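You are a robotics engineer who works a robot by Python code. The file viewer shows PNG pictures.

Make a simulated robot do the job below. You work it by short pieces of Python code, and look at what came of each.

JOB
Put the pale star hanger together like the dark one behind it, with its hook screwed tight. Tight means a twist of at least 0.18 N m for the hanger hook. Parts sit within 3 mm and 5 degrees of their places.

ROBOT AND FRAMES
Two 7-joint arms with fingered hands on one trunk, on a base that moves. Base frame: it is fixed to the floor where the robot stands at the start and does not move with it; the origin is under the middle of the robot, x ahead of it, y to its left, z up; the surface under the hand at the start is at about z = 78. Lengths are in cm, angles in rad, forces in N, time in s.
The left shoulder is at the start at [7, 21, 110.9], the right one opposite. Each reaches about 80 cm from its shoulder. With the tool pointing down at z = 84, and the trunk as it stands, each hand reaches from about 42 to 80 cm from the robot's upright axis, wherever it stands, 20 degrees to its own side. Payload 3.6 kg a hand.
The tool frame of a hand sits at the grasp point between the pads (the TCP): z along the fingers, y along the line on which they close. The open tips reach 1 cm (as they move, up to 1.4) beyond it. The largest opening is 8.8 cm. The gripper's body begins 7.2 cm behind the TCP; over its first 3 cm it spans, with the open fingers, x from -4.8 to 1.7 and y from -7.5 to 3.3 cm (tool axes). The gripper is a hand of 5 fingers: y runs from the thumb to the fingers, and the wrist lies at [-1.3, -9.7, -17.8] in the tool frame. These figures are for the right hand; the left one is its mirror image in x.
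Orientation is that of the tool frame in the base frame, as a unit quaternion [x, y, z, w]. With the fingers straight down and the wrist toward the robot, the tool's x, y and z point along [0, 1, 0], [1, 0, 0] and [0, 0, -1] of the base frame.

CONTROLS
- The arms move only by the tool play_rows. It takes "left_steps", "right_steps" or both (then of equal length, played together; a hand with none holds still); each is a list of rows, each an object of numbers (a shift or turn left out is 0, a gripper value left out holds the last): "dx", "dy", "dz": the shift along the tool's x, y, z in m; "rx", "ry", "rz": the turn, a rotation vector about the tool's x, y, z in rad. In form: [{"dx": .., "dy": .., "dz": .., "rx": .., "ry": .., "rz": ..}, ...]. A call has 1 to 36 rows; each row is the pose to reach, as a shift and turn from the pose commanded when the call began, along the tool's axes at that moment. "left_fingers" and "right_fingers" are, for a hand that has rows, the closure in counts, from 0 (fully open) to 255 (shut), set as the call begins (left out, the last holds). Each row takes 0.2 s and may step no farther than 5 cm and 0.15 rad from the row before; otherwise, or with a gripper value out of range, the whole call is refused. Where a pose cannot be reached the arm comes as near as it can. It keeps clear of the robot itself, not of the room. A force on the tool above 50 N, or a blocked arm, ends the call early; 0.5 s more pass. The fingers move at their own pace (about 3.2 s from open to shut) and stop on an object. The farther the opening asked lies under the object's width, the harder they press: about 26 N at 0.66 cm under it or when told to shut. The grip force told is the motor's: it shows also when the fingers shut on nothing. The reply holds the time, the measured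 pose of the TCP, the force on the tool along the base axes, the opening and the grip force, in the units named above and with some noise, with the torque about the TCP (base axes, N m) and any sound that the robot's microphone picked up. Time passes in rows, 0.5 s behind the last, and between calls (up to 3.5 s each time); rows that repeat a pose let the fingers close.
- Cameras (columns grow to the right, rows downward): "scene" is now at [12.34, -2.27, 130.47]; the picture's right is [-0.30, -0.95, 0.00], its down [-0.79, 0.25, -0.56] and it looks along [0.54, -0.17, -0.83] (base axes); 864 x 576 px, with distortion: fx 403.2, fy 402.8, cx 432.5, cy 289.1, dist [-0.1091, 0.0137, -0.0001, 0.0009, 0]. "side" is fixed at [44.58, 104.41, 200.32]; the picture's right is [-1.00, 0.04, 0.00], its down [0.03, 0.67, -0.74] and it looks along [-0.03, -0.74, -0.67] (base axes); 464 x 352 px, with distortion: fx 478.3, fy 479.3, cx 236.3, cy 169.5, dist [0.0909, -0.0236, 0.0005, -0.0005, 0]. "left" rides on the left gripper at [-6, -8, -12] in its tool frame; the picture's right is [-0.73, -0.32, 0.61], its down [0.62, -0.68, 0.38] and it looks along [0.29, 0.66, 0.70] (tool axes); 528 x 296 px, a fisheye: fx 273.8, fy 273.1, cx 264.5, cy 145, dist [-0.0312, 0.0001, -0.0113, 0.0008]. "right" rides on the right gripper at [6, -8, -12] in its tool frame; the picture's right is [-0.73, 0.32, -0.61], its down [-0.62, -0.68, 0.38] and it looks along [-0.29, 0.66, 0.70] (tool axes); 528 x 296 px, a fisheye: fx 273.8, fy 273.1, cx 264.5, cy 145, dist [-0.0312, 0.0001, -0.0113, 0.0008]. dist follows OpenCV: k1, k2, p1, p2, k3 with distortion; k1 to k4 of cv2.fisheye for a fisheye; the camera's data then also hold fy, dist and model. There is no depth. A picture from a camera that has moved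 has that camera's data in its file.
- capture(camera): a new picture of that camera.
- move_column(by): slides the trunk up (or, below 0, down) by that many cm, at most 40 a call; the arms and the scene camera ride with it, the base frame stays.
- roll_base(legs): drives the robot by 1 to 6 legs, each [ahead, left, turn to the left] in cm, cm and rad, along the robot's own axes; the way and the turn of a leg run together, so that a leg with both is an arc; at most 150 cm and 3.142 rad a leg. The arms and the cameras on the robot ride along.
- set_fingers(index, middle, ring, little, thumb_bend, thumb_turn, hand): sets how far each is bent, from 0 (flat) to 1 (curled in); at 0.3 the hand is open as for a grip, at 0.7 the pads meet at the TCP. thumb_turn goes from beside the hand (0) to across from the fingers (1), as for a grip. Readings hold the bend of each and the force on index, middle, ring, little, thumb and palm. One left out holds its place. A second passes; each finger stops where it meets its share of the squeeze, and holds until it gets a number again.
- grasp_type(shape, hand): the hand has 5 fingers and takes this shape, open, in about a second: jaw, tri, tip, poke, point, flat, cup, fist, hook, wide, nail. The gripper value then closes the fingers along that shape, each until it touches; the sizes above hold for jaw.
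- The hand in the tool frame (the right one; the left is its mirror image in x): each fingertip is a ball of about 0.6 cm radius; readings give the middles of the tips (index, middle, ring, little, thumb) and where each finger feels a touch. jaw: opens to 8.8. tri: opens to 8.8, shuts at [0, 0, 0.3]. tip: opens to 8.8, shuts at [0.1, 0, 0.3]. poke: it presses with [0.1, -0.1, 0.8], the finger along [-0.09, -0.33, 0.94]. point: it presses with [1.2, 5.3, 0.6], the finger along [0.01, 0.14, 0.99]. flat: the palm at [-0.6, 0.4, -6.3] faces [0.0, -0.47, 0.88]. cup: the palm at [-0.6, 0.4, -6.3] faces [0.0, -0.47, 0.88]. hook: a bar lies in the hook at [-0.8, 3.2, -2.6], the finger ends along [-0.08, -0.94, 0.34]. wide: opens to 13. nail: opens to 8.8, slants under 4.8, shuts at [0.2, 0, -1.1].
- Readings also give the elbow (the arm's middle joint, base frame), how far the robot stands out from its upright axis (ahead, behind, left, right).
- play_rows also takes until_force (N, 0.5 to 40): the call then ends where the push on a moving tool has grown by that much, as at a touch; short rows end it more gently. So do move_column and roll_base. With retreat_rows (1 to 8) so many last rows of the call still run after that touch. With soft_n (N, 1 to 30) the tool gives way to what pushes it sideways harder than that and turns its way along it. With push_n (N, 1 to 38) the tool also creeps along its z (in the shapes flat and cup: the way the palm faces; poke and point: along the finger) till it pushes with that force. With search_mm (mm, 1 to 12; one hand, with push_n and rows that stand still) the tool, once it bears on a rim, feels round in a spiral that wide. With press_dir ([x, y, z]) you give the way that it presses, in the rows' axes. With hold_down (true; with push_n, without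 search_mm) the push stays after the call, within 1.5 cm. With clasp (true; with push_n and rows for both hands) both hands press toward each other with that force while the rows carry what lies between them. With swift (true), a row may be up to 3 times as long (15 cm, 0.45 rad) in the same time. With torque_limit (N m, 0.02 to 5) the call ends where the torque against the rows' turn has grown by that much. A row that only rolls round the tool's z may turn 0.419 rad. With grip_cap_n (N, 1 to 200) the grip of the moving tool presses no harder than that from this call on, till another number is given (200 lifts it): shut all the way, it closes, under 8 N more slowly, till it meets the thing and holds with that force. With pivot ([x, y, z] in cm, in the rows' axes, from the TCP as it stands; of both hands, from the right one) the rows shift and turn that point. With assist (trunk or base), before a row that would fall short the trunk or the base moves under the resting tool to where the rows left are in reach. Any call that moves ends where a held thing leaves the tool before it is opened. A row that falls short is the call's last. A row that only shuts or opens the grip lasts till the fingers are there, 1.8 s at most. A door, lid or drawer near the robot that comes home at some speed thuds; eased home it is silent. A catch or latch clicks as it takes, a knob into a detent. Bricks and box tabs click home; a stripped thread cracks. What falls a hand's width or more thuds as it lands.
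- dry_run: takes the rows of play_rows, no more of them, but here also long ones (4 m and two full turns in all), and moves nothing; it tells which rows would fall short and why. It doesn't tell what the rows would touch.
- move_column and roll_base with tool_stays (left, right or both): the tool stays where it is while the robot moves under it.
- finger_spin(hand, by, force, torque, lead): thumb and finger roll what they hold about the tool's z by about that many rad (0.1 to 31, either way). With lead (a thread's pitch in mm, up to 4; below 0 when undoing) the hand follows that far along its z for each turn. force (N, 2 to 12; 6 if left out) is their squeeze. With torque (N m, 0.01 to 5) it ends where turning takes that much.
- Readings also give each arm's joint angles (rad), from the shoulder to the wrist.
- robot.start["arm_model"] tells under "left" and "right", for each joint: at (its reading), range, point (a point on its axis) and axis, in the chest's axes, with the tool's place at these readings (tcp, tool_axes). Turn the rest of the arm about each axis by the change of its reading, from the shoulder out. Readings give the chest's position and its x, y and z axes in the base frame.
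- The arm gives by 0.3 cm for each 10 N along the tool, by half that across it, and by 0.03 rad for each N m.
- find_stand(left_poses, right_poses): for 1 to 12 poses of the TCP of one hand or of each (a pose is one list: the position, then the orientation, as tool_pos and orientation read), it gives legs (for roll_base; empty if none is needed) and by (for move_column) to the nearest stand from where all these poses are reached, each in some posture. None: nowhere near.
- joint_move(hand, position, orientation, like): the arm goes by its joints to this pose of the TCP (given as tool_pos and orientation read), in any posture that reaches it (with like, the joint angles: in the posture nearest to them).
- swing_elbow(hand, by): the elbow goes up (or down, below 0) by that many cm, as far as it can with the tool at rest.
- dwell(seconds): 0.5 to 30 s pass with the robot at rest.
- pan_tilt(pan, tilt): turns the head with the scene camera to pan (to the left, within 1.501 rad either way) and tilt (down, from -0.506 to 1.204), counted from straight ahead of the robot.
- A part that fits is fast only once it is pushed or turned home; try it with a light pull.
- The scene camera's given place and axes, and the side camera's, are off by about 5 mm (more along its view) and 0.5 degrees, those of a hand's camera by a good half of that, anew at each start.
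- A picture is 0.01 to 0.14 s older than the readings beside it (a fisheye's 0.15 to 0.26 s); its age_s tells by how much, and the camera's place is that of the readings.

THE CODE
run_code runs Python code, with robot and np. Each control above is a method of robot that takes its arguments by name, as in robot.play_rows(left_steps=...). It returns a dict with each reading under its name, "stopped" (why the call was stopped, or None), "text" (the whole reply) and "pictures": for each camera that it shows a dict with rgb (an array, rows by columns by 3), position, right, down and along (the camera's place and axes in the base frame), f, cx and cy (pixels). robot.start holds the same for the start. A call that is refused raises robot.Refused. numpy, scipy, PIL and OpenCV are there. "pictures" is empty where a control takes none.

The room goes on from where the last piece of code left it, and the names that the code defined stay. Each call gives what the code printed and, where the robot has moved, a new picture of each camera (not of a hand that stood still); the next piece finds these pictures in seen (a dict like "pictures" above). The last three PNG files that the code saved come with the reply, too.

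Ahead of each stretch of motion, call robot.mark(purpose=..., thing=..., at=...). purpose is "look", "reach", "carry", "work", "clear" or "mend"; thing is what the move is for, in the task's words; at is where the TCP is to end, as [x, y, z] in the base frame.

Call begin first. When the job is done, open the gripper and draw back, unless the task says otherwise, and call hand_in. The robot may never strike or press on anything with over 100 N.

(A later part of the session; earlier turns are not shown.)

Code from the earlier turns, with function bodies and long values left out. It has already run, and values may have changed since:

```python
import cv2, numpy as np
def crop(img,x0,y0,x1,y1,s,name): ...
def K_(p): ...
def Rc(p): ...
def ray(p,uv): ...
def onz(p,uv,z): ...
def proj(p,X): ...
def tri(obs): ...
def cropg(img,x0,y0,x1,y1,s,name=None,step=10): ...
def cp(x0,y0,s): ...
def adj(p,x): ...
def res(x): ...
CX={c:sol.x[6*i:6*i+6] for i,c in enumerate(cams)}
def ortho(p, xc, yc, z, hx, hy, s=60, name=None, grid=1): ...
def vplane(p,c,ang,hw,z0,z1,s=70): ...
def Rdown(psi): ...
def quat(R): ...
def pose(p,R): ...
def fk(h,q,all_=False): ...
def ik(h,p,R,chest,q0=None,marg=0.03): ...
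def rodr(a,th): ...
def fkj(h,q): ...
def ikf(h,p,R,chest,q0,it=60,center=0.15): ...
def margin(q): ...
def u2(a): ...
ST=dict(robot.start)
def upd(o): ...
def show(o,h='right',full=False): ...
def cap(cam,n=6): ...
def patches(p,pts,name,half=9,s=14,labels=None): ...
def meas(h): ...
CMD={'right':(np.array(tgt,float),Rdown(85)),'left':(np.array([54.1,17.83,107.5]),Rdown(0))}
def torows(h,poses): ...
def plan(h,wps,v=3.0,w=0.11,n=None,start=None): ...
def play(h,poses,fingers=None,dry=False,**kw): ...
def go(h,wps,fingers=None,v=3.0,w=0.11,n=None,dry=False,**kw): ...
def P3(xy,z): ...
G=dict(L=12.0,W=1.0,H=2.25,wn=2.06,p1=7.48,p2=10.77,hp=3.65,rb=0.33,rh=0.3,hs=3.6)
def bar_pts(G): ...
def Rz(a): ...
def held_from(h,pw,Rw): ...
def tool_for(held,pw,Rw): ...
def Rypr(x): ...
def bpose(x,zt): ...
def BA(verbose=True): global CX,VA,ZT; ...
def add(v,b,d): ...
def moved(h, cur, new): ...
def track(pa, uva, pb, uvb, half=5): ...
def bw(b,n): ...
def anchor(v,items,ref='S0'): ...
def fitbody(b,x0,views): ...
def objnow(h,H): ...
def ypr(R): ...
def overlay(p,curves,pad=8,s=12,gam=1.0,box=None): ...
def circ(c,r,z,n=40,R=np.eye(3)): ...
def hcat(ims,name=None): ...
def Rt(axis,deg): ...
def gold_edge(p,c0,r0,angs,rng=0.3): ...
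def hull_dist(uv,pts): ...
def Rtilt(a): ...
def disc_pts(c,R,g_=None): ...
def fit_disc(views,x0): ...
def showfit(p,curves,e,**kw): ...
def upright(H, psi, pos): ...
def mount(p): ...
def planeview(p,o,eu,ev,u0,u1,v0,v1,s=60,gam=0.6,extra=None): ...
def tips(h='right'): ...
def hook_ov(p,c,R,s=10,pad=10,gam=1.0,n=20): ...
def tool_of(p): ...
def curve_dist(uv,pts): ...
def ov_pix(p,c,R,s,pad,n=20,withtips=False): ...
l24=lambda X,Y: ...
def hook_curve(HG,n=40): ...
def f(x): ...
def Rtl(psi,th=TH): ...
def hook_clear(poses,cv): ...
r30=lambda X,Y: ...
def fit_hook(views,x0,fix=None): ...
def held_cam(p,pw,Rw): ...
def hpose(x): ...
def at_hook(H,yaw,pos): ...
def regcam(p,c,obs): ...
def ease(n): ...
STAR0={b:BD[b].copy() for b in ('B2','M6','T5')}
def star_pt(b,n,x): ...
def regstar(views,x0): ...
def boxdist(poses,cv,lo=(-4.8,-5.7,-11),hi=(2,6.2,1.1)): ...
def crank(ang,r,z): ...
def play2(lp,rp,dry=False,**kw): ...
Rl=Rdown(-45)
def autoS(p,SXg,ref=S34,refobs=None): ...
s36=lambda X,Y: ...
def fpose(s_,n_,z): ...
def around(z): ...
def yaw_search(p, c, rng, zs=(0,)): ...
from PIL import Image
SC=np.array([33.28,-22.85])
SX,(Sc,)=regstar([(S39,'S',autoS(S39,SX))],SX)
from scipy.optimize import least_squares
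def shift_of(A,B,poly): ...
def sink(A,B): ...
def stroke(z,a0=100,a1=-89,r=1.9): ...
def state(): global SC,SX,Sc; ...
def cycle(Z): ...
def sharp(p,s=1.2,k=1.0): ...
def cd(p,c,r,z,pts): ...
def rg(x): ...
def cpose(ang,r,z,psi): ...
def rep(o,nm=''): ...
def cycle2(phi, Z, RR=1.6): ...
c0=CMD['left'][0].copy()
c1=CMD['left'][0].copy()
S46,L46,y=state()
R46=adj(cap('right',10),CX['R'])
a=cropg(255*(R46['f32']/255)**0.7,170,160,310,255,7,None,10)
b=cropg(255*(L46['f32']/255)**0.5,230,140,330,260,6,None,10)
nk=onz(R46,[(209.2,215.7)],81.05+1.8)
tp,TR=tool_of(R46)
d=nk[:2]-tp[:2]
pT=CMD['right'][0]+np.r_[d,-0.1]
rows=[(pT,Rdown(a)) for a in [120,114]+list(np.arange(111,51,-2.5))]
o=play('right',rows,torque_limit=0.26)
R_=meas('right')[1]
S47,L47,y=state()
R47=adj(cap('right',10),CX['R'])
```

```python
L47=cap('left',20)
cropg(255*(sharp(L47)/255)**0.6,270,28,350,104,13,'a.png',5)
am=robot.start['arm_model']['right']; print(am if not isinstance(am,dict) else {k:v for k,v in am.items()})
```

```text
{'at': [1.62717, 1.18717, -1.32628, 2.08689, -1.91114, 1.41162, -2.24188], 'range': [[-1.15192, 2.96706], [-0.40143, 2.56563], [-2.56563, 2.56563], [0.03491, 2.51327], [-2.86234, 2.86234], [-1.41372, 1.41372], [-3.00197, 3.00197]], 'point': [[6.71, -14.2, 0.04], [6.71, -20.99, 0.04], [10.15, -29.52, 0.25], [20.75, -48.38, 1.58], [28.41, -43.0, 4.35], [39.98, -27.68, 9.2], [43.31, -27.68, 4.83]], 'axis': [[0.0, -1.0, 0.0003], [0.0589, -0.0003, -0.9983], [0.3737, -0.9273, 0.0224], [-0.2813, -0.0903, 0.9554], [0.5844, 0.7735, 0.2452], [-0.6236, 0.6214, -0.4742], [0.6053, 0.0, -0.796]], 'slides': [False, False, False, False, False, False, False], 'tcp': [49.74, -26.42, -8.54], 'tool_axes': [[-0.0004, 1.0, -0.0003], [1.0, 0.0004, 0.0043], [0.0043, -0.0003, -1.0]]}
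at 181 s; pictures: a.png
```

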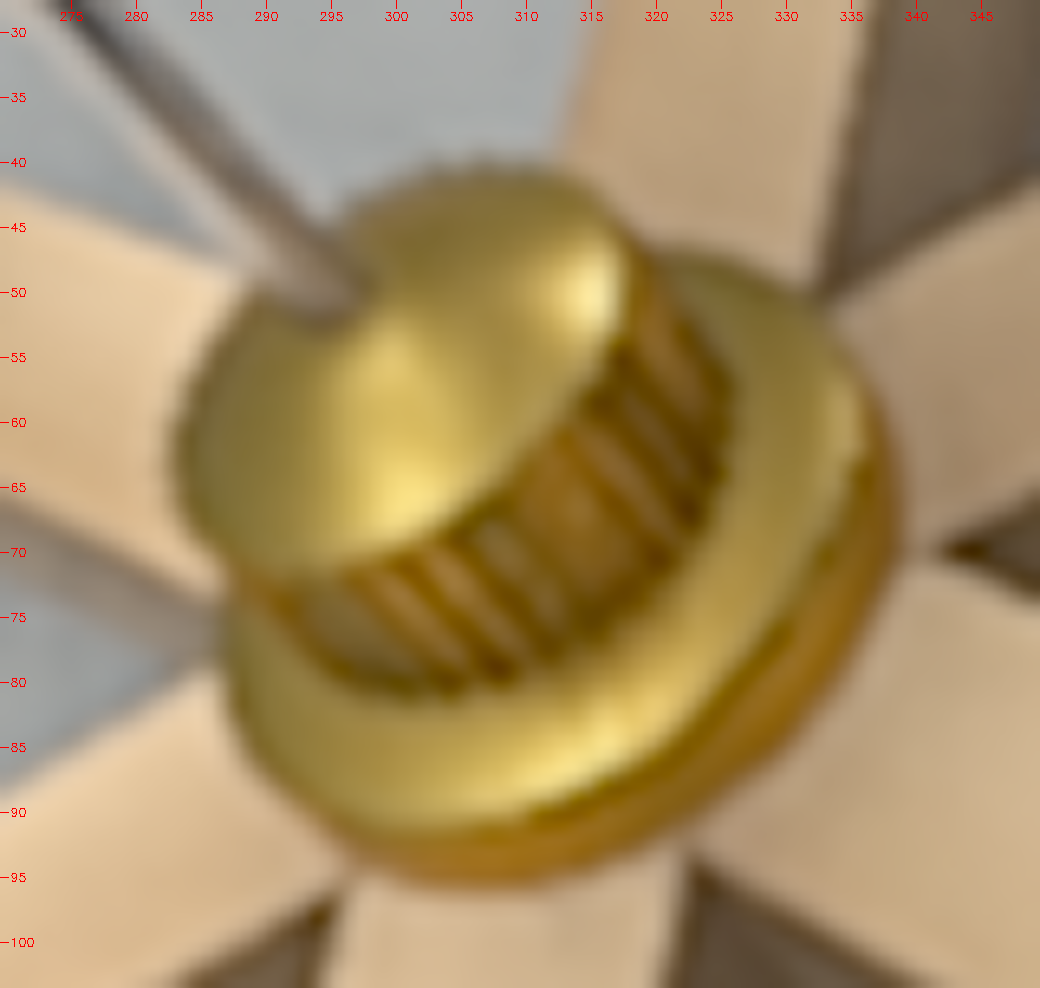

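```python
c_=cp(270,28,13)
E={'db':[(360,862),(420,883),(490,888),(560,878),(630,852),(700,812),(770,755),(830,690),(875,612),(898,545),(902,490)],
   'dt':[(222,660),(236,720),(280,778),(335,815),(400,830),(480,826),(560,803),(640,765),(720,700),(785,620),(835,545),(865,470),(865,400),(835,335),(775,285),(715,256)],
   'nb':[(320,662),(370,692),(440,702),(505,690),(570,662),(630,620),(680,570),(718,505),(735,440),(735,385)],
   'nt':[(215,550),(265,575),(330,573),(400,550),(480,502),(545,435),(595,368),(622,295),(615,235),(565,180),(490,165),(420,175),(225,320),(188,385),(172,455),(182,510)]}
E={k:np.array([c_(*q) for q in v]) for k,v in E.items()}
def rg(x):
    c=[x[0],x[1],80.27]
    return np.r_[cd(L47,c,x[2],0,E['db']),cd(L47,c,x[2],x[3],E['dt']),cd(L47,c,x[4],x[5],E['nb']),cd(L47,c,x[4],x[6],E['nt'])]
s_=least_squares(rg,[34.5,-23.2,2.0,0.5,1.36,0.8,2.0]); print(s_.x,np.sqrt((s_.fun**2).mean()))
ch=np.array(ST['chest position'])
for dx,dz in ((0,0),(0,8),(0,14),(-6,0),(-10,0)):
    c2=ch+[dx,0,dz]; out=[]
    for seq in (np.arange(53,-40,-10),np.arange(63,190,10)):
        q=np.array(ST['right_joint angles']); last=None
        for a in seq:
            q,e,pts=ikf('right',pT,Rdown(a),c2,q)
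            if e>0.2: break
            last=a
        out.append(last)
    ql,e,_=ikf('left',meas('left')[0],Rl,c2,ST['left_joint angles'])
    print(dx,dz,out,'left',round(e,2),round(margin(ql),2))
```

```text
[ 34.616 -23.253   1.982   0.539   1.359   0.791   2.012] 0.25933569970538534
0 0 [np.int64(53), np.int64(153)] left 0.0 0.34
0 8 [np.int64(43), np.int64(183)] left 0.0 0.3
0 14 [np.int64(-7), np.int64(183)] left 0.0 0.33
-6 0 [np.int64(3), np.int64(143)] left 0.0 0.41
-10 0 [np.int64(-37), np.int64(133)] left 0.0 0.46
at 181 s; pictures: none, as the robot has not moved
```

```python
import re
names=sorted([k for k in globals() if re.fullmatch(r'[RL]\d+',k) and isinstance(globals()[k],dict) and 'rgb' in globals()[k]],key=lambda s:(s[0],int(s[1:])))
print(names)
ims=[]
for k in names:
    if 17<=int(k[1:])<=32:
        p=globals()[k]; u,v=proj(p,[33.45,-22.85,81.0])[0]
        if 30<u<500 and 30<v<266:
            c=cropg(p['rgb'],int(u)-30,int(v)-30,int(u)+30,int(v)+30,5); cv2.putText(c,k,(230,290),0,0.7,(0,0,255),2); ims.append(c); print(k,np.array(p['position'])-[33.45,-22.85,81.0])
rows_=[hcat(ims[i:i+5]) for i in range(0,len(ims),5)]; W=max(r.shape[1] for r in rows_)
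Image.fromarray(np.vstack([np.pad(r,((0,4),(0,W-r.shape[1]),(0,0))) for r in rows_])).save('a.png')
```

```text
['L0', 'L19', 'L20', 'L21', 'L22', 'L23', 'L24', 'L25', 'L26', 'L27', 'L28', 'L29', 'L30', 'L34', 'L35', 'L36', 'L37', 'L38', 'L39', 'L40', 'L41', 'L42', 'L43', 'L44', 'L45', 'L46', 'L47', 'R1', 'R2', 'R3', 'R4', 'R5', 'R6', 'R7', 'R8', 'R9', 'R10', 'R11', 'R12', 'R13', 'R14', 'R15', 'R16', 'R17', 'R18', 'R19', 'R20', 'R21', 'R22', 'R23', 'R24', 'R25', 'R26', 'R27', 'R28', 'R29', 'R30', 'R31', 'R32', 'R33', 'R34', 'R35', 'R36', 'R37', 'R38', 'R39', 'R41', 'R42', 'R43', 'R44', 'R45', 'R46', 'R47']
R18 [-6.1  -2.79 16.65]
R19 [-6.21 -2.67 14.57]
R31 [ 7.52 -3.22 16.47]
R32 [ 7.24 -2.99 15.61]
at 181 s; pictures: a.png
```

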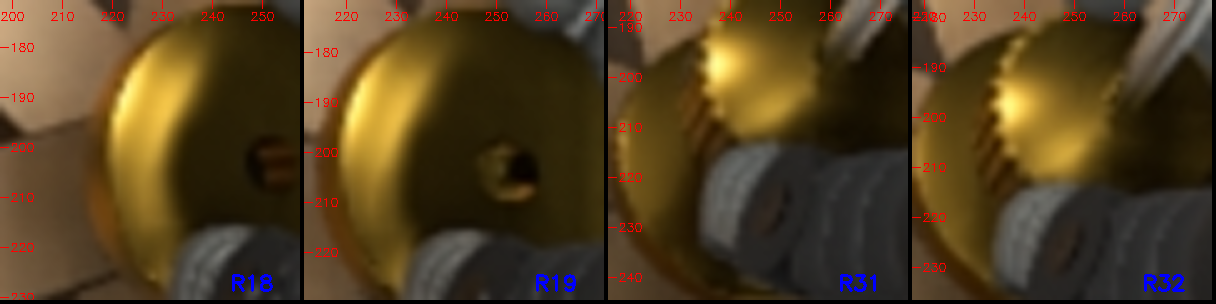

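```python
nk=onz(R47,[(207.5,217.8)],81.05+1.8); tp,TR=tool_of(R47); d=nk[:2]-tp[:2]; print(d,meas('right')[0][:2]+d,SC)
AX=(meas('right')[0][:2]+d+SC)/2
I1=np.array([0.03,1.62,0.34])
def kpose(ang,r,z,psi):
    R=Rdown(psi); return (P3(AX+r*u2(ang),z)-R@I1,R)
t0=CMD['right'][0]+CMD['right'][1]@I1; rel=t0[:2]-AX; a0=np.degrees(np.arctan2(rel[1],rel[0])); r0=np.linalg.norm(rel); print(a0,r0,t0)
st=[kpose(a0+(-45-a0)*u,r0+(1.7-r0)*u,t0[2]+(89.6-t0[2])*min(1,1.3*u),53.5+3*u) for u in np.arange(1,10)/9]
o=play('right',st,dry=True)
if 'every row is in reach' in o['text']:
    robot.mark(purpose='work',thing='hanger hook',at=[float(v) for v in st[-1][0]])
    o=play('right',st,until_force=5); rep(o,'stroke'); print(o['right_fingertips'][0],o['right_bend'])
    S48,L48,y=state(); R48=adj(cap('right',10),CX['R'])
    hcat([cropg(S48['rgb'],435,240,610,425,4),cropg(255*(R48['f32']/255)**0.7,170,120,310,245,6)],'a.png')
    hcat([cropg(L47['rgb'],185,0,360,105,4),cropg(L48['rgb'],185,0,360,105,4)],'b.png'); print(sink(L47,L48))
```

```text
[-0.013 -0.133] [ 34.337 -23.113] [ 34.502 -23.307]
59.6730731732762 1.7951968282743647 [ 35.326 -21.66   89.01 ]
every row is in reach
right fingertips at the last pose, as now bent (base frame): [[35.8, -24.5, 89.7], [35.3, -26.5, 94.1], [36.3, -27.5, 94.8], [37.1, -28.1, 95.3], [34.0, -27.3, 89.8]]
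rows 9 err [ 0.157 -0.051  0.09 ] [-0.252 -0.044 -0.217]
stroke 183.9 None F [0.8, 1.8, 0.1] M [0.02, 0.01, -0.02] [1.7, 0.1, 0.0, 0.1, 0.0, 0.0] [[0.26, 1.34, 0.39], None, None, None, None] [ 35.812 -24.462  89.725] | left [0.2, 1.5, 19.0] [-0.11, -0.03, 0.01] [34.17, -14.02, 81.47] None
[0.01, 1.64, 0.3] [0.59, 0.93, 0.95, 0.96, 0.58, 1.0]
12 scene points
star [ 34.507 -23.284   2.669] rms 1.15
  yaw (np.float32(44.30176), 116, -0.2) sink px (array([-6.803,  2.283]), array([-9.849, -1.098]), np.float64(4.525601172197449))
(array([0.929, 1.535]), array([-0.422,  0.893]), np.float64(1.3377155883581824))
at 184 s; pictures: scene, right, side, a.png, b.png
```

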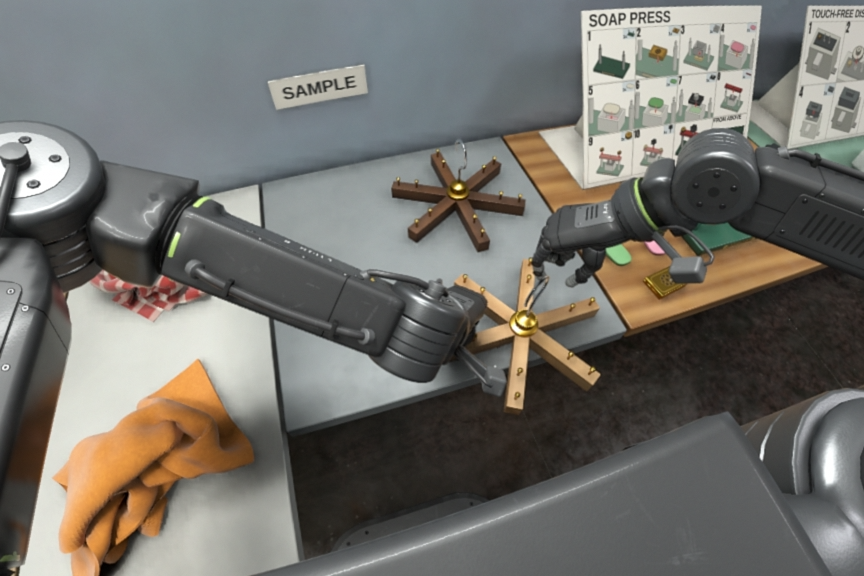

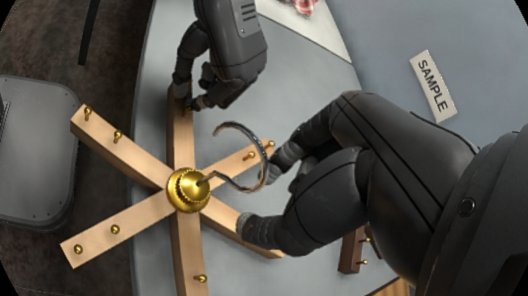

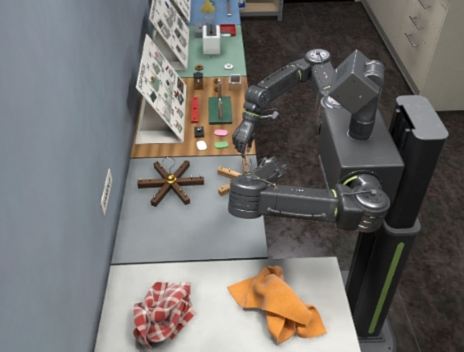

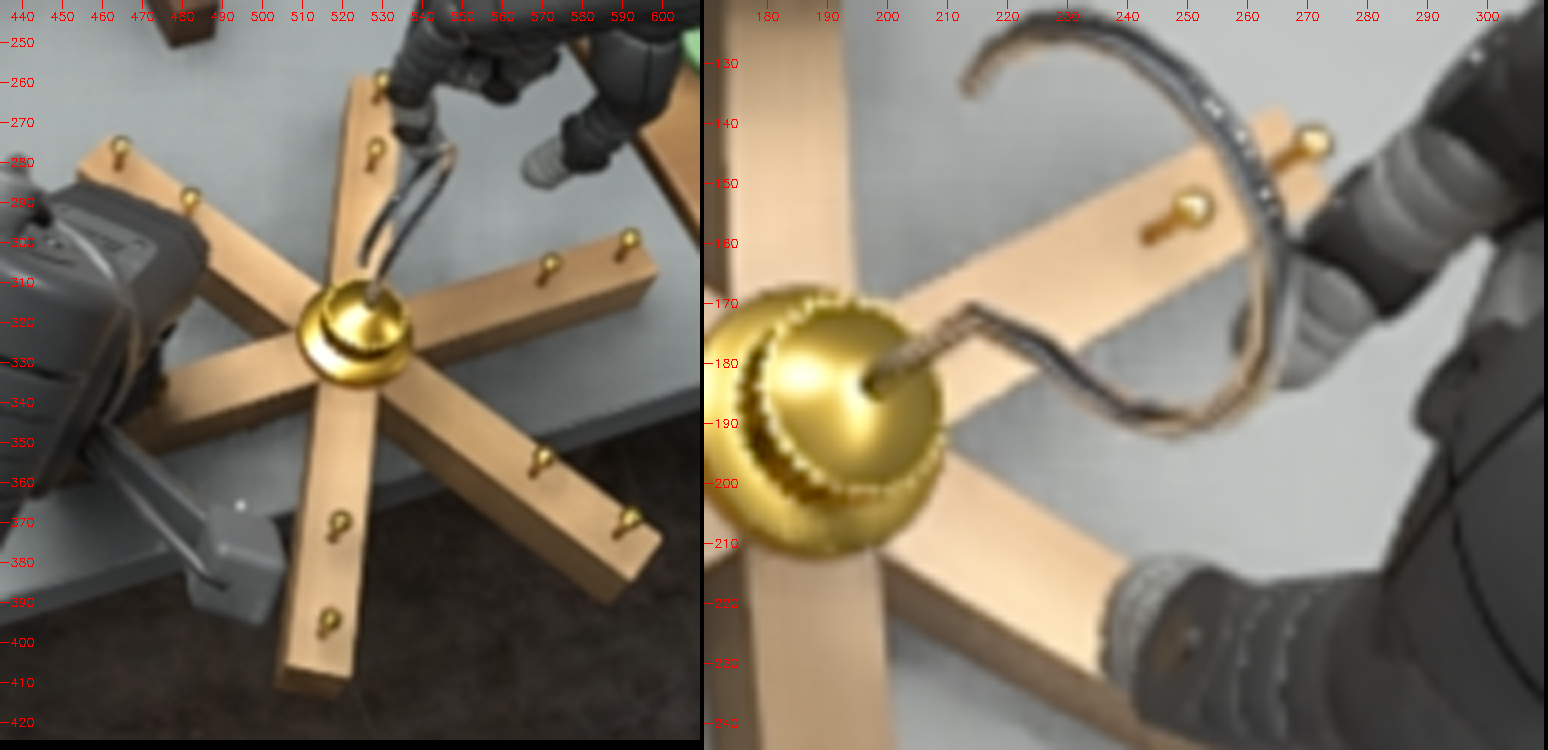

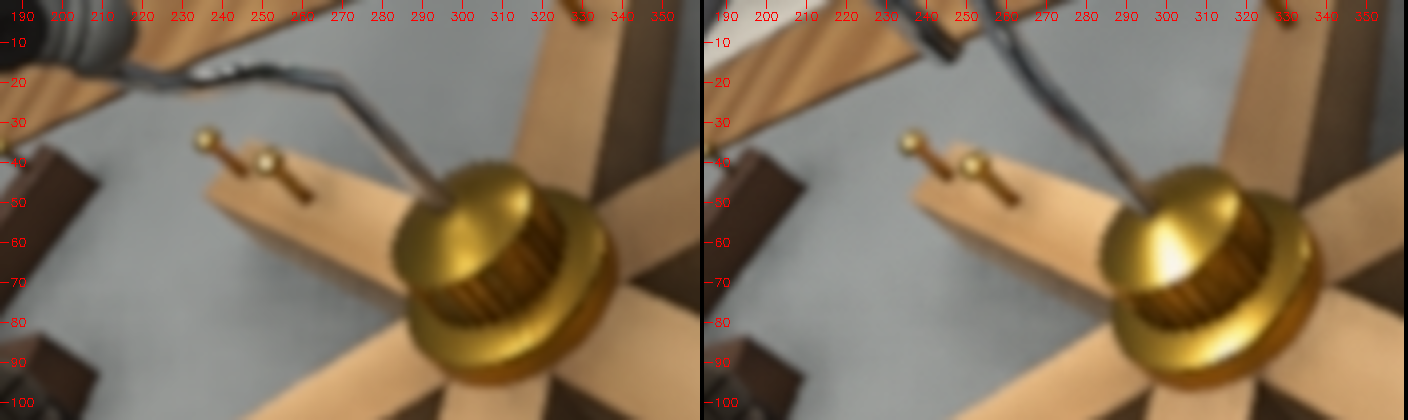

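```python
nk=onz(R48,[(197.3,183.3)],81.02+1.8); tp,TR=tool_of(R48); print(meas('right')[0][:2]+nk[:2]-tp[:2],AX,SC)
def refork(psi1,z1=89.35,a_end=-62):
    pre=[kpose(a,1.7,89.6,56.5) for a in (a_end+8.5,a_end)]
    p0=pre[-1][0]; pA=P3(AX,z1)
    wps=[(p0+[0.25,0.15,1.8],Rdown(64)),(P3(0.7*p0[:2]+0.3*AX,92.9),Rdown(82)),(P3(AX,92.9),Rdown(psi1-16)),(P3(AX,92.1),Rdown(psi1-2)),(pA,Rdown(psi1))]
    return pre,plan('right',wps,v=1.2,w=0.135,start=pre[-1])
pre,rf=refork(134)
o=play('right',pre+rf,dry=True)
for p,R in rf: print(p,round(np.degrees(np.arctan2(R[1,1],R[0,1])),1),(p+R@I1)[:2]-AX)
if 'every row is in reach' in o['text']:
    robot.mark(purpose='work',thing='hanger hook',at=[float(v) for v in rf[-1][0]])
    o=play('right',pre+rf,until_force=6); rep(o,'refork'); print(tips()[[0,4]])
    S49,L49,y=state(); R49=adj(cap('right',10),CX['R'])
    hcat([cropg(S49['rgb'],435,240,610,425,4),cropg(255*(R49['f32']/255)**0.7,170,140,310,265,6)],'a.png')
```

```text
[ 34.59  -23.111] [ 34.42 -23.21] [ 34.507 -23.284]
every row is in reach
right fingertips at the last pose, as now bent (base frame): [[33.4, -22.1, 89.1], [35.3, -23.1, 93.3], [36.5, -22.3, 94.0], [37.2, -21.7, 94.6], [35.8, -24.6, 89.2]]
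[ 34.472 -26.052  90.645] 59.0 [ 0.862 -1.439]
[ 34.579 -25.98   91.415] 62.2 [ 0.89  -1.324]
[ 34.581 -25.854  92.026] 67.1 [ 0.765 -1.14 ]
[ 34.469 -25.599  92.587] 73.8 [ 0.473 -0.825]
[ 34.371 -25.258  92.896] 81.1 [ 0.172 -0.443]
[ 34.375 -24.82   92.9  ] 88.9 [-0.044  0.01 ]
[ 34.388 -24.236  92.9  ] 96.9 [-0.256  0.578]
[ 34.405 -23.668  92.9  ] 105.0 [-0.464  1.099]
[ 34.417 -23.286  92.9  ] 113.1 [-0.665  1.403]
[ 34.42  -23.21   92.852] 120.8 [-0.856  1.376]
[ 34.42  -23.21   92.412] 128.2 [-1.025  1.255]
[ 34.42  -23.21   91.819] 132.3 [-1.113  1.177]
[ 34.42  -23.21   91.009] 133.0 [-1.127  1.164]
[ 34.42  -23.21   90.128] 133.6 [-1.138  1.153]
[ 34.42 -23.21  89.35] 134.0 [-1.147  1.144]
rows 17 err [ 0.07 -0.2  -0.07] [-0.043  0.106 -0.461]
refork 188.9 None F [1.2, -1.1, 0.1] M [0.01, 0.0, 0.02] [0.0, 0.1, 0.0, 0.0, 0.1, 0.0] None [ 33.243 -22.07   89.021] | left [1.7, 0.0, 20.9] [-0.05, 0.02, -0.03] [34.19, -14.05, 81.47] None
[[ 33.243 -22.07   89.021]
 [ 35.71  -24.665  89.099]]
11 scene points
star [ 34.481 -23.307   2.632] rms 1.05
  yaw (np.float32(27.46209), 286, -0.1) sink px (array([-6.65 ,  1.421]), array([-9.414, -1.399]), np.float64(3.91272734003376))
at 189 s; pictures: scene, right, side, a.png
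```

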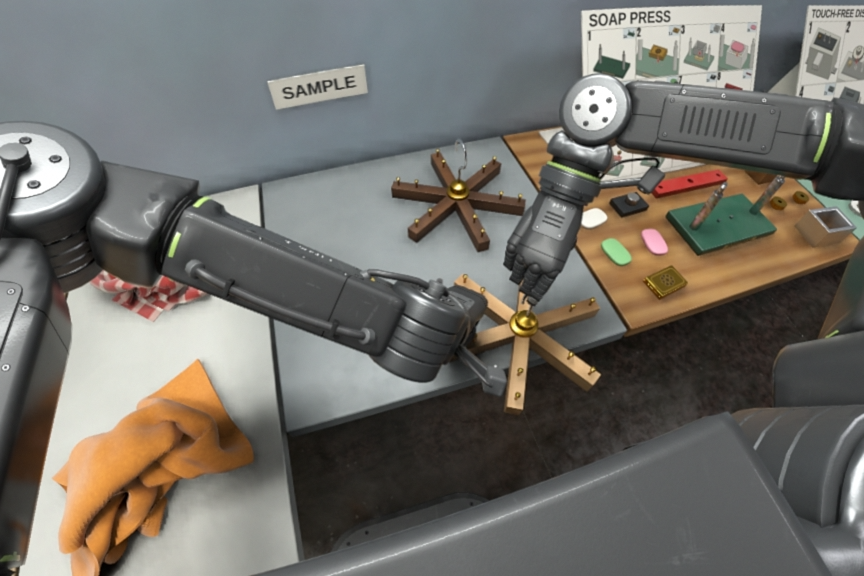

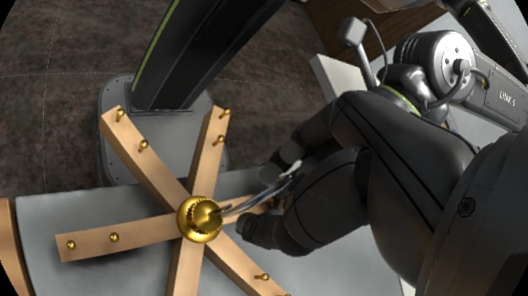

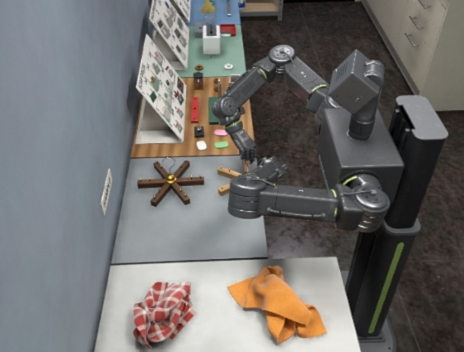

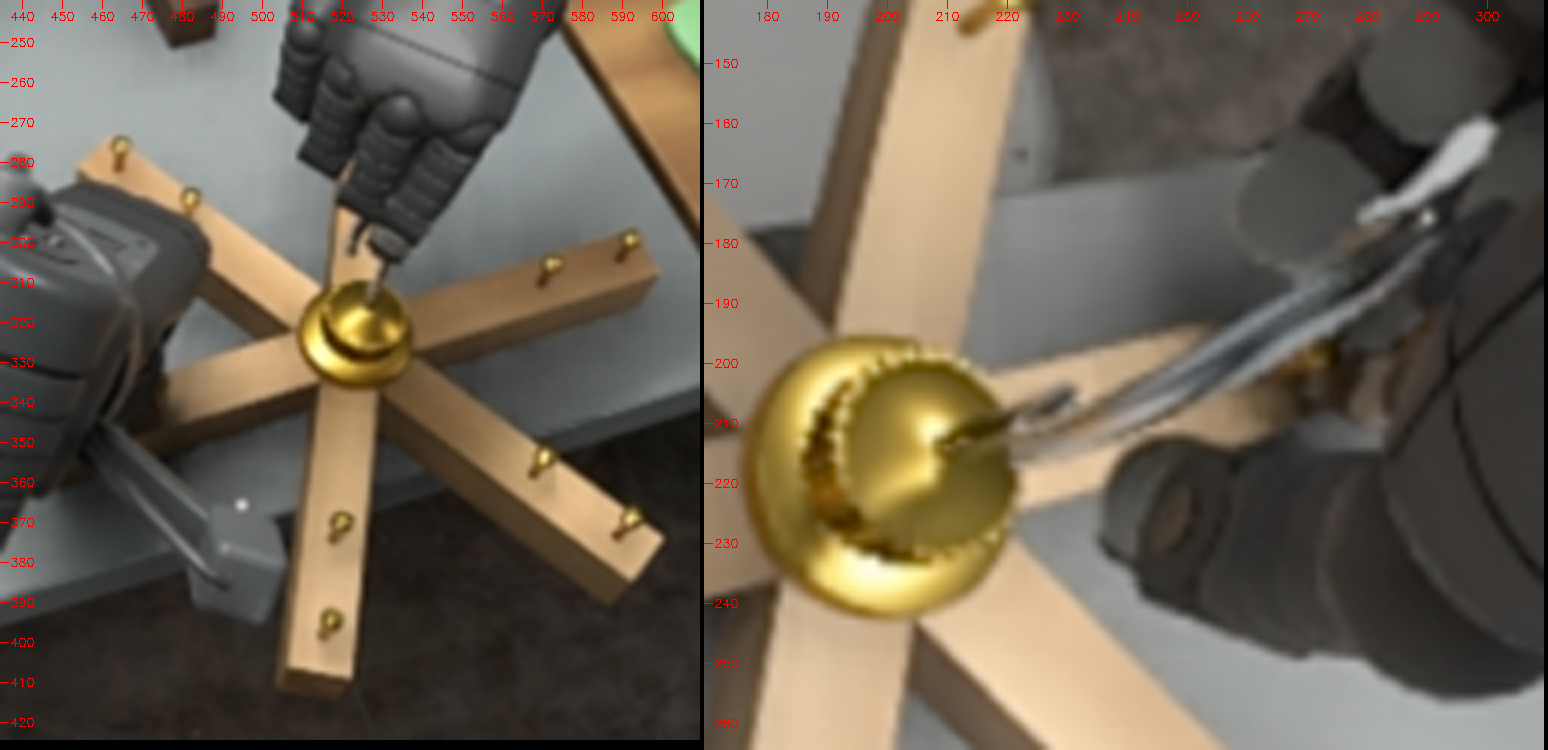

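```python
pT=P3(AX+[0.04,0.03],89.35)
robot.mark(purpose='work',thing='hanger hook',at=[float(v) for v in pT])
rows=[(pT,Rdown(a)) for a in [128,123]+list(np.arange(119.5,52,-3.0))]
o=play('right',rows,torque_limit=0.26); rep(o,'turn'); show(o)
R_=meas('right')[1]; print('psi',np.degrees(np.arctan2(R_[1,1],R_[0,1])))
S50,L50,y=state(); R50=adj(cap('right',10),CX['R'])
hcat([cropg(S50['rgb'],435,240,610,425,4),cropg(255*(R50['f32']/255)**0.7,170,140,310,265,6)],'a.png')
hcat([cropg(L47['rgb'],270,28,350,104,8),cropg(L50['rgb'],270,28,350,104,8)],'b.png'); print(sink(L47,L50))
```

```text
rows 25 err [ 0.05 -0.07  0.03] [-0.145 -0.073  0.029]
turn 194.5 None F [-2.3, 0.4, 0.1] M [0.03, 0.04, 0.06] [2.1, 0.0, 0.0, 0.0, 0.1, 0.1] [[-0.39, 1.77, 0.3], None, None, None, None] [ 35.524 -21.812  89.008] | left [-1.1, 3.1, 19.8] [0.02, 0.13, 0.04] [34.21, -14.12, 81.49] None
t 194.5 stopped: None
  tool_pos [34.51, -23.25, 89.38]
  orientation [0.313, 0.95, -0.001, 0.001]
  contact_force [-2.3, 0.4, 0.1]
  moment [0.03, 0.04, 0.06]
  width 2.34
  gripper_force 0.0
  bend [0.58, 0.93, 0.95, 0.96, 0.58, 1.0]
  finger forces [2.1, 0.0, 0.0, 0.0, 0.1, 0.1]
  fingertips [[0.04, 1.76, 0.37], [-0.62, -0.41, -3.93], [-2.05, -0.61, -4.61], [-3.06, -0.74, -5.2], [-0.02, -1.75, 0.18]]
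  joint angles [1.874, 1.618, -1.976, 2.471, 1.539, -0.876, -0.098]
  chest [0.16, -0.08, 109.71]
  * left_still pressing with 20
  * left_touch [[-0.3, 0.97, 1.05], None, None, None, [-0.29, -1.08, 1.04]]
  * right_touch [[-0.39, 1.77, 0.3], None, None, None, None]
  * right joints allow a turn about the tool's z of [0.0, -2.269]
psi 53.52852497082503
11 scene points
star [ 34.512 -23.331   2.606] rms 1.17
  yaw (np.float32(41.80557), 26, -0.1) sink px (array([-7.049,  2.416]), array([-10.099,  -2.049]), np.float64(5.37407283480502))
(array([0.219, 0.637]), array([-0.071,  0.148]), np.float64(0.5612395515759818))
at 195 s; pictures: scene, right, side, a.png, b.png
```

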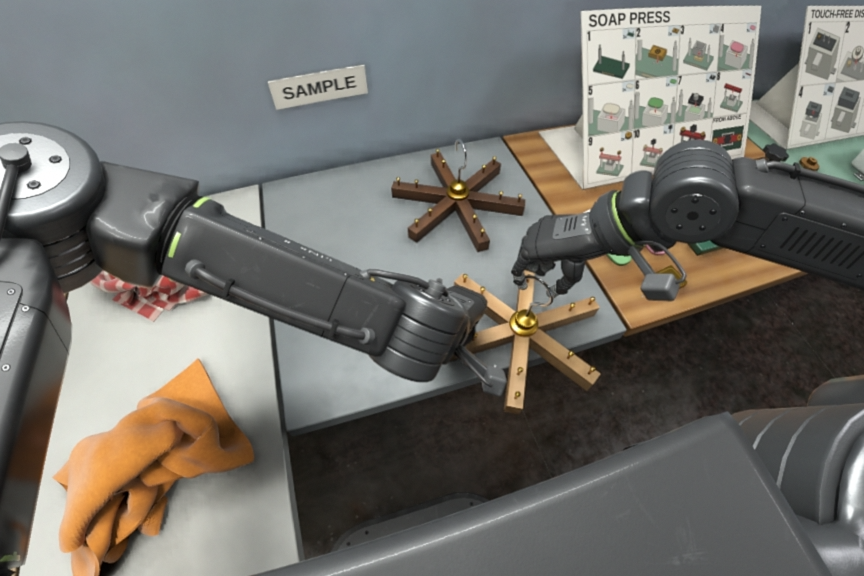

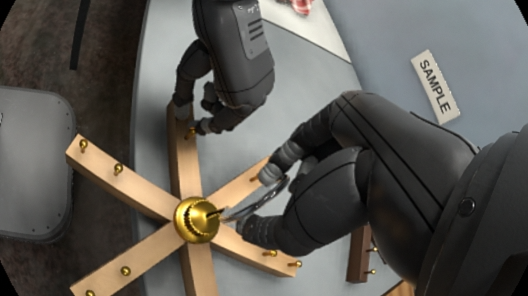

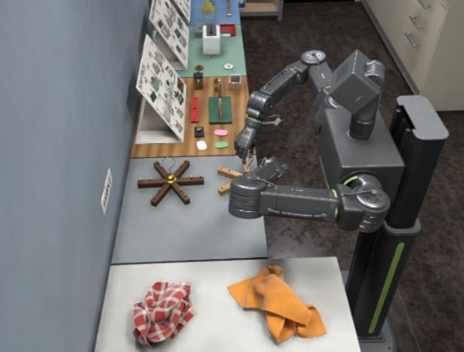

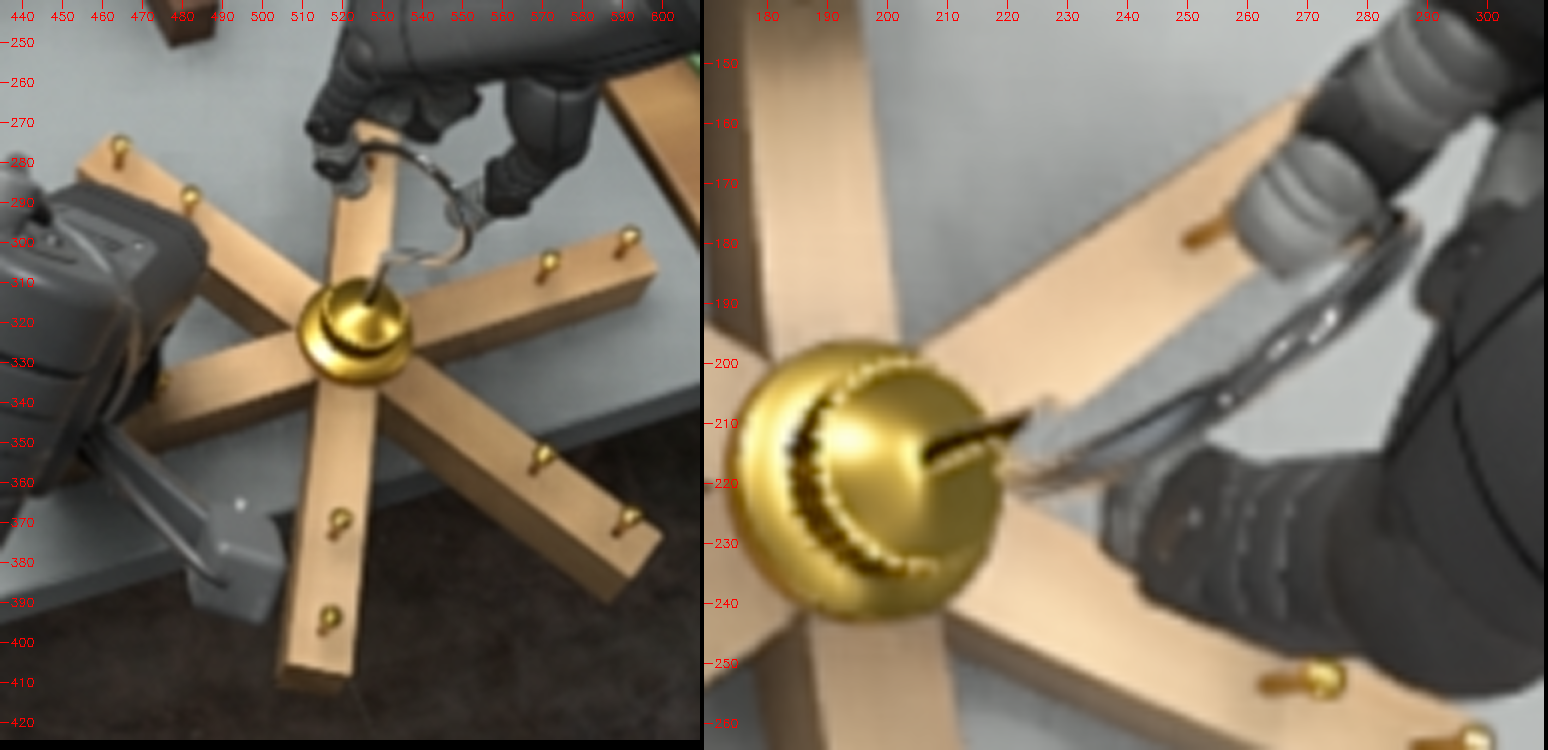

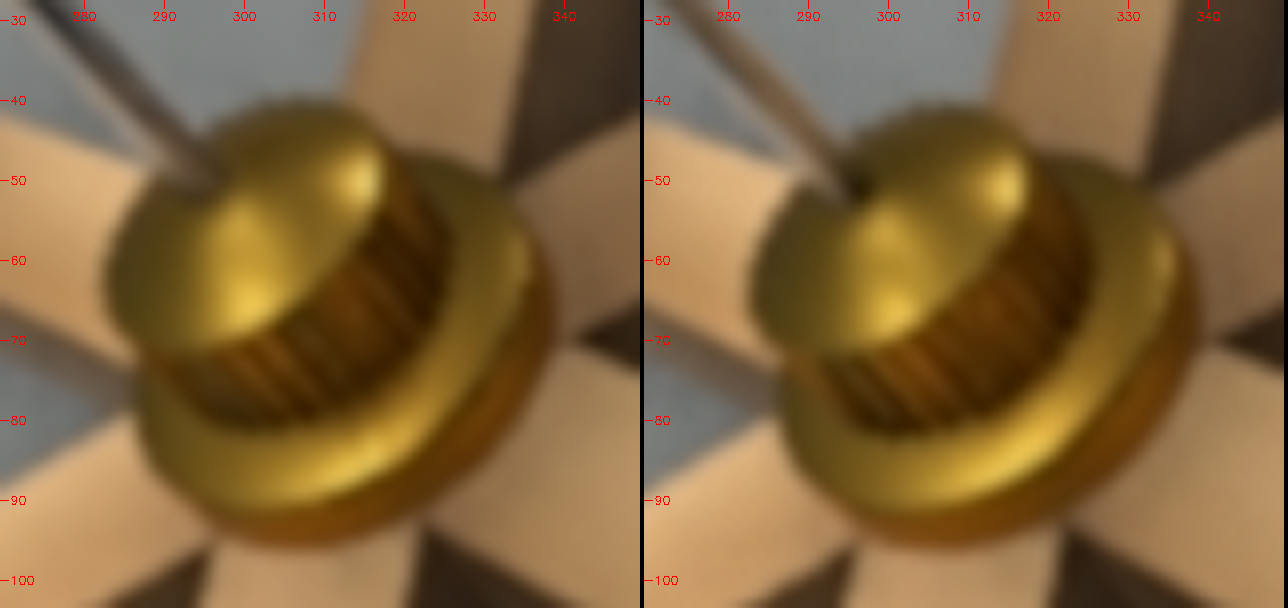

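```python
def crank_on(zc):
    t0=CMD['right'][0]+CMD['right'][1]@I1; rel=t0[:2]-AX; a0=np.degrees(np.arctan2(rel[1],rel[0])); r0=np.linalg.norm(rel)
    st=[kpose(a0+(-62-a0)*u,r0+(1.7-r0)*u,t0[2]+(zc-t0[2])*min(1,1.4*u),53.5+3*u) for u in np.arange(1,10)/9]
    robot.mark(purpose='work',thing='hanger hook',at=[float(v) for v in st[-1][0]])
    o=play('right',st,until_force=5); rep(o,'stroke'); print(o['right_fingertips'][0],o['right_bend'])
    return not o['stopped'] and o['right_finger forces'][0]<3.3
def refork2(psi1,z1=89.3):
    p0=CMD['right'][0]; pA=P3(AX,z1)
    wps=[(p0+[0.25,0.15,1.8],Rdown(64)),(P3(0.7*p0[:2]+0.3*AX,92.8),Rdown(82)),(P3(AX,92.8),Rdown(psi1-16)),(P3(AX,92.0),Rdown(psi1-2)),(pA,Rdown(psi1))]
    robot.mark(purpose='reach',thing='hanger hook',at=[float(v) for v in pA])
    o=play('right',plan('right',wps,v=1.2,w=0.135),until_force=6); rep(o,'refork')
    return not o['stopped']
def turn_on(psi1,z1=89.3):
    pT=P3(AX+[0.0,0.03],z1)
    robot.mark(purpose='work',thing='hanger hook',at=[float(v) for v in pT])
    rows=[(pT,Rdown(a)) for a in [psi1-6]+list(np.linspace(psi1-11,53.5,int((psi1-64.5)/3)+1))]
    o=play('right',rows,torque_limit=0.26); rep(o,'turn')
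    R_=meas('right')[1]; print('psi',np.degrees(np.arctan2(R_[1,1],R_[0,1])))
    return not o['stopped']
ok=crank_on(89.5); S51,L51,y=state()
if ok and y[0]>36 and 85<y[1]%180<108:
    psi1=y[1]%180+34
    if refork2(psi1): turn_on(psi1)
    S51,L51,y=state()
R51=adj(cap('right',10),CX['R'])
hcat([cropg(S51['rgb'],435,240,610,425,4),cropg(255*(R51['f32']/255)**0.7,170,120,310,245,6)],'a.png')
hcat([cropg(L50['rgb'],270,28,350,104,8),cropg(L51['rgb'],270,28,350,104,8)],'b.png'); print(sink(L50,L51))
```

```text
rows 9 err [ 0.731  1.858 -0.36 ] [-0.077  0.143 -1.666]
stroke 196.2 stopped in row 6 (right hand): the force on the tool changed by as much as was asked; the commanded pose now lies on the row's line, as far along as the tool got F [-1.3, -0.2, -0.7] M [0.0, -0.02, -0.04] [0.4, 0.1, 0.1, 0.1, 0.0, 0.1] [[-0.62, 1.82, 0.22], None, None, None, None] [ 36.151 -22.786  89.225] | left [0.0, -0.3, 18.6] [-0.09, 0.01, -0.03] [34.18, -14.2, 81.36] None
[-0.05, 1.79, 0.25] [0.59, 0.93, 0.95, 0.96, 0.61, 1.0]
9 scene points
star [ 34.876 -23.55    2.988] rms 1.09
  yaw (np.float32(39.816), 354, -0.2) sink px (array([-10.491,   2.709]), array([-14.165,  -2.732]), np.float64(6.521883141195133))
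(array([-3.961,  0.29 ]), array([-4.193, -0.761]), np.float64(0.963222286686599))
at 196 s; pictures: scene, right, side, a.png, b.png
```

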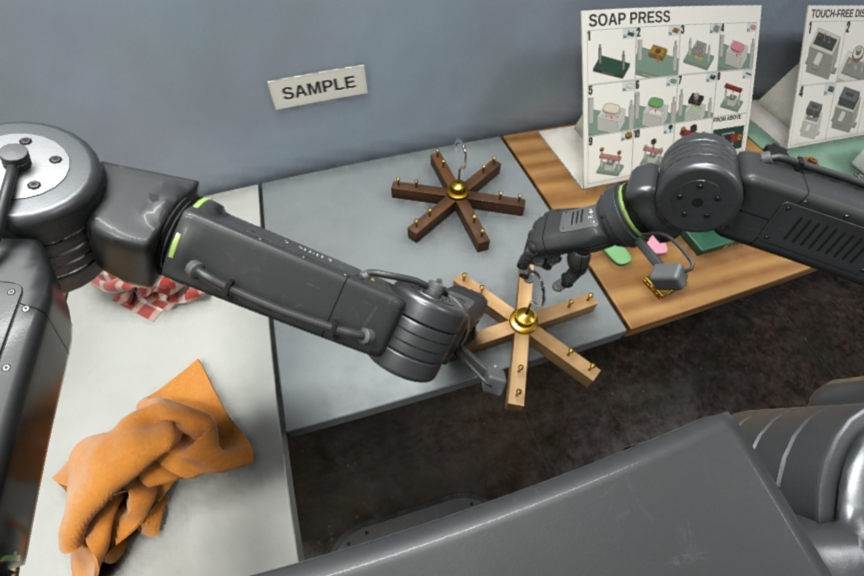

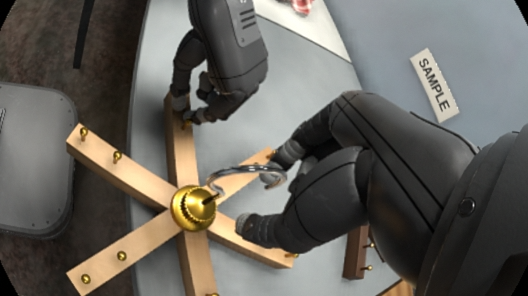

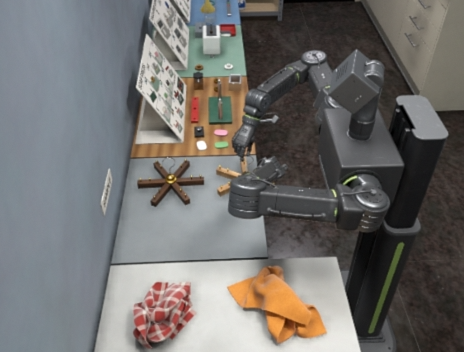

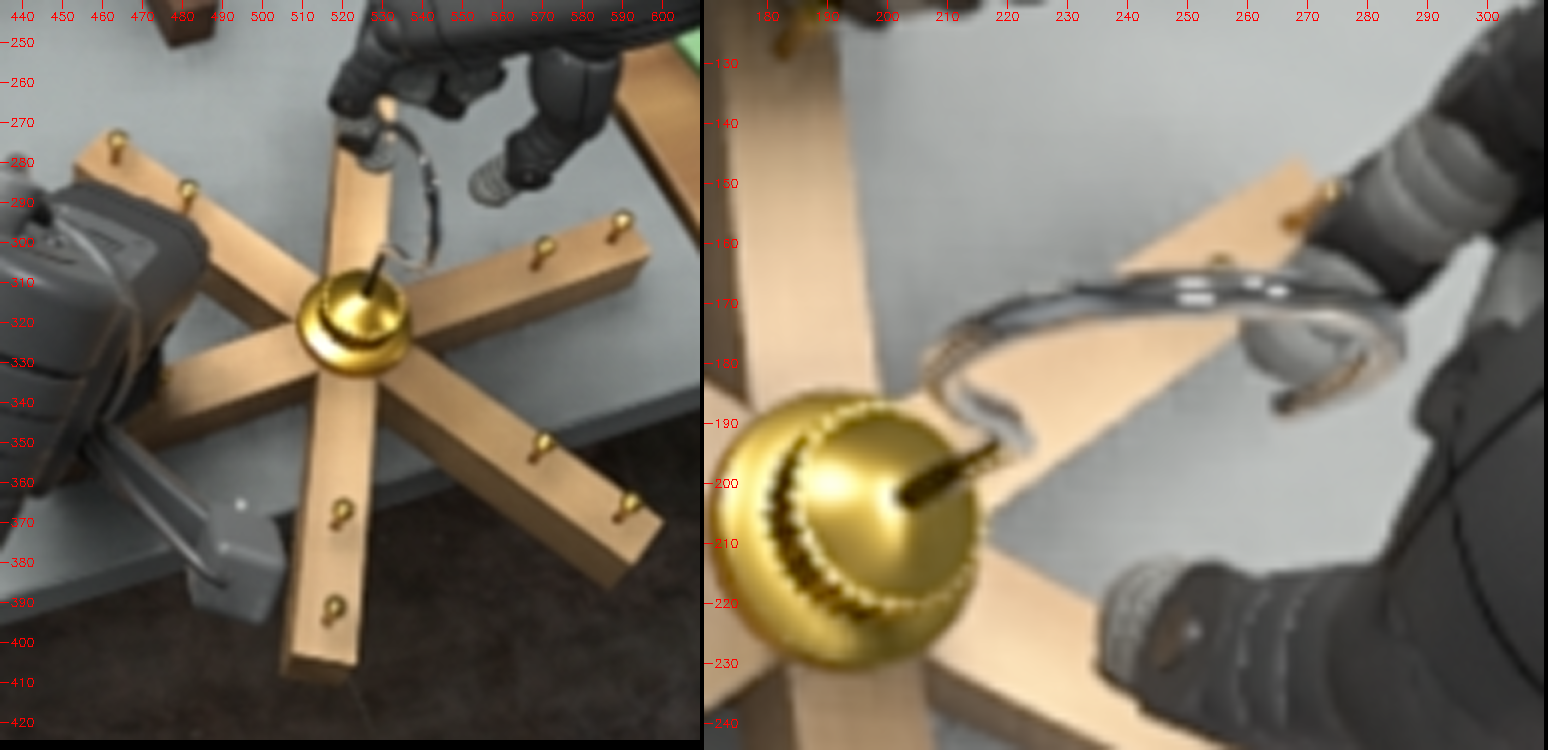

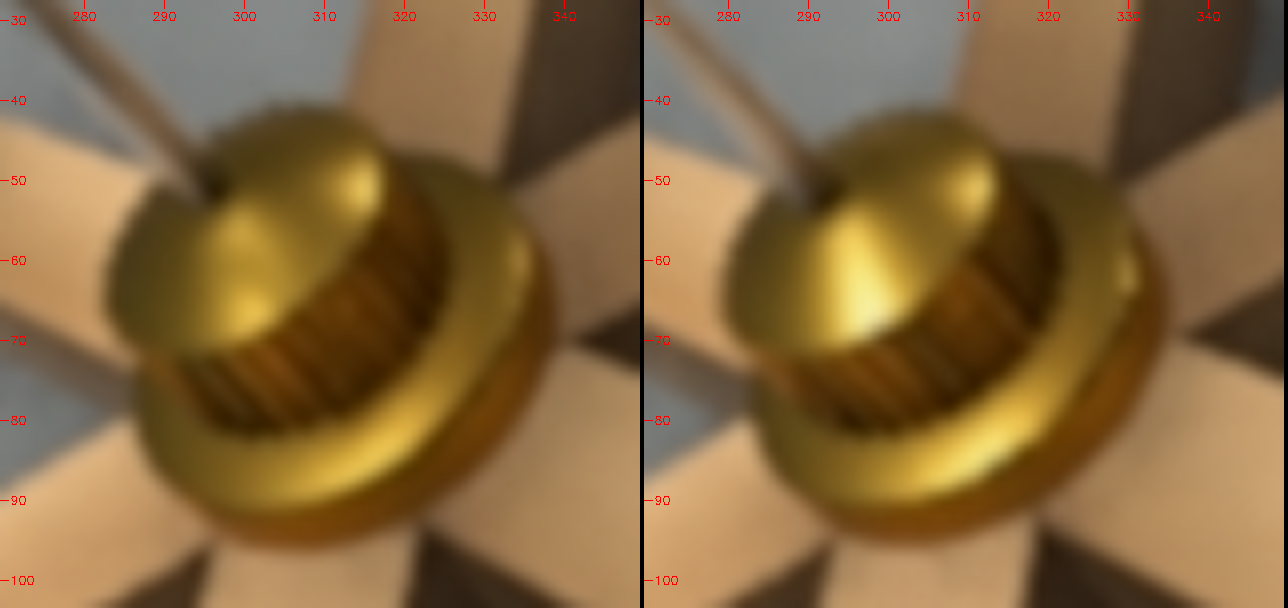

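```python
c_=cp(170,120,6)
w=[c_(X-704,Y) for X,Y in [(1320,392),(1370,368),(1390,335),(1350,302),(1270,288),(1190,290),(1110,297),(1030,312),(965,338),(938,372),(965,405),(1010,432),(980,458),(940,478)]]
x51=fit_hook([dict(p=R51,w=np.array(w),tip=np.array(c_(1280-704,404)),neck=np.array(c_(902-704,496)))],[34.85,-23.5,81.0,-6,0,0],fix=lambda x:[(x[2]-81.0)*20,x[4]*0.7,x[5]*0.7])
tp,TR=tool_of(R51); off=meas('right')[0]-tp; print('axis in tool readings',x51[:3]+off,'off',off, 'CMD',CMD['right'][0])
Image.fromarray(hook_ov(R51,x51[:3],Rtilt(x51[4:6])@Rz(x51[3]),s=8)).save('a.png')
```

```text
hook [ 34.846 -23.131  81.005  -3.621   0.092   0.333] rms 0.21
axis in tool readings [ 34.904 -23.078  81.258] off [0.058 0.053 0.252] CMD [ 35.08 -24.22  89.48]
at 196 s; pictures: a.png
```

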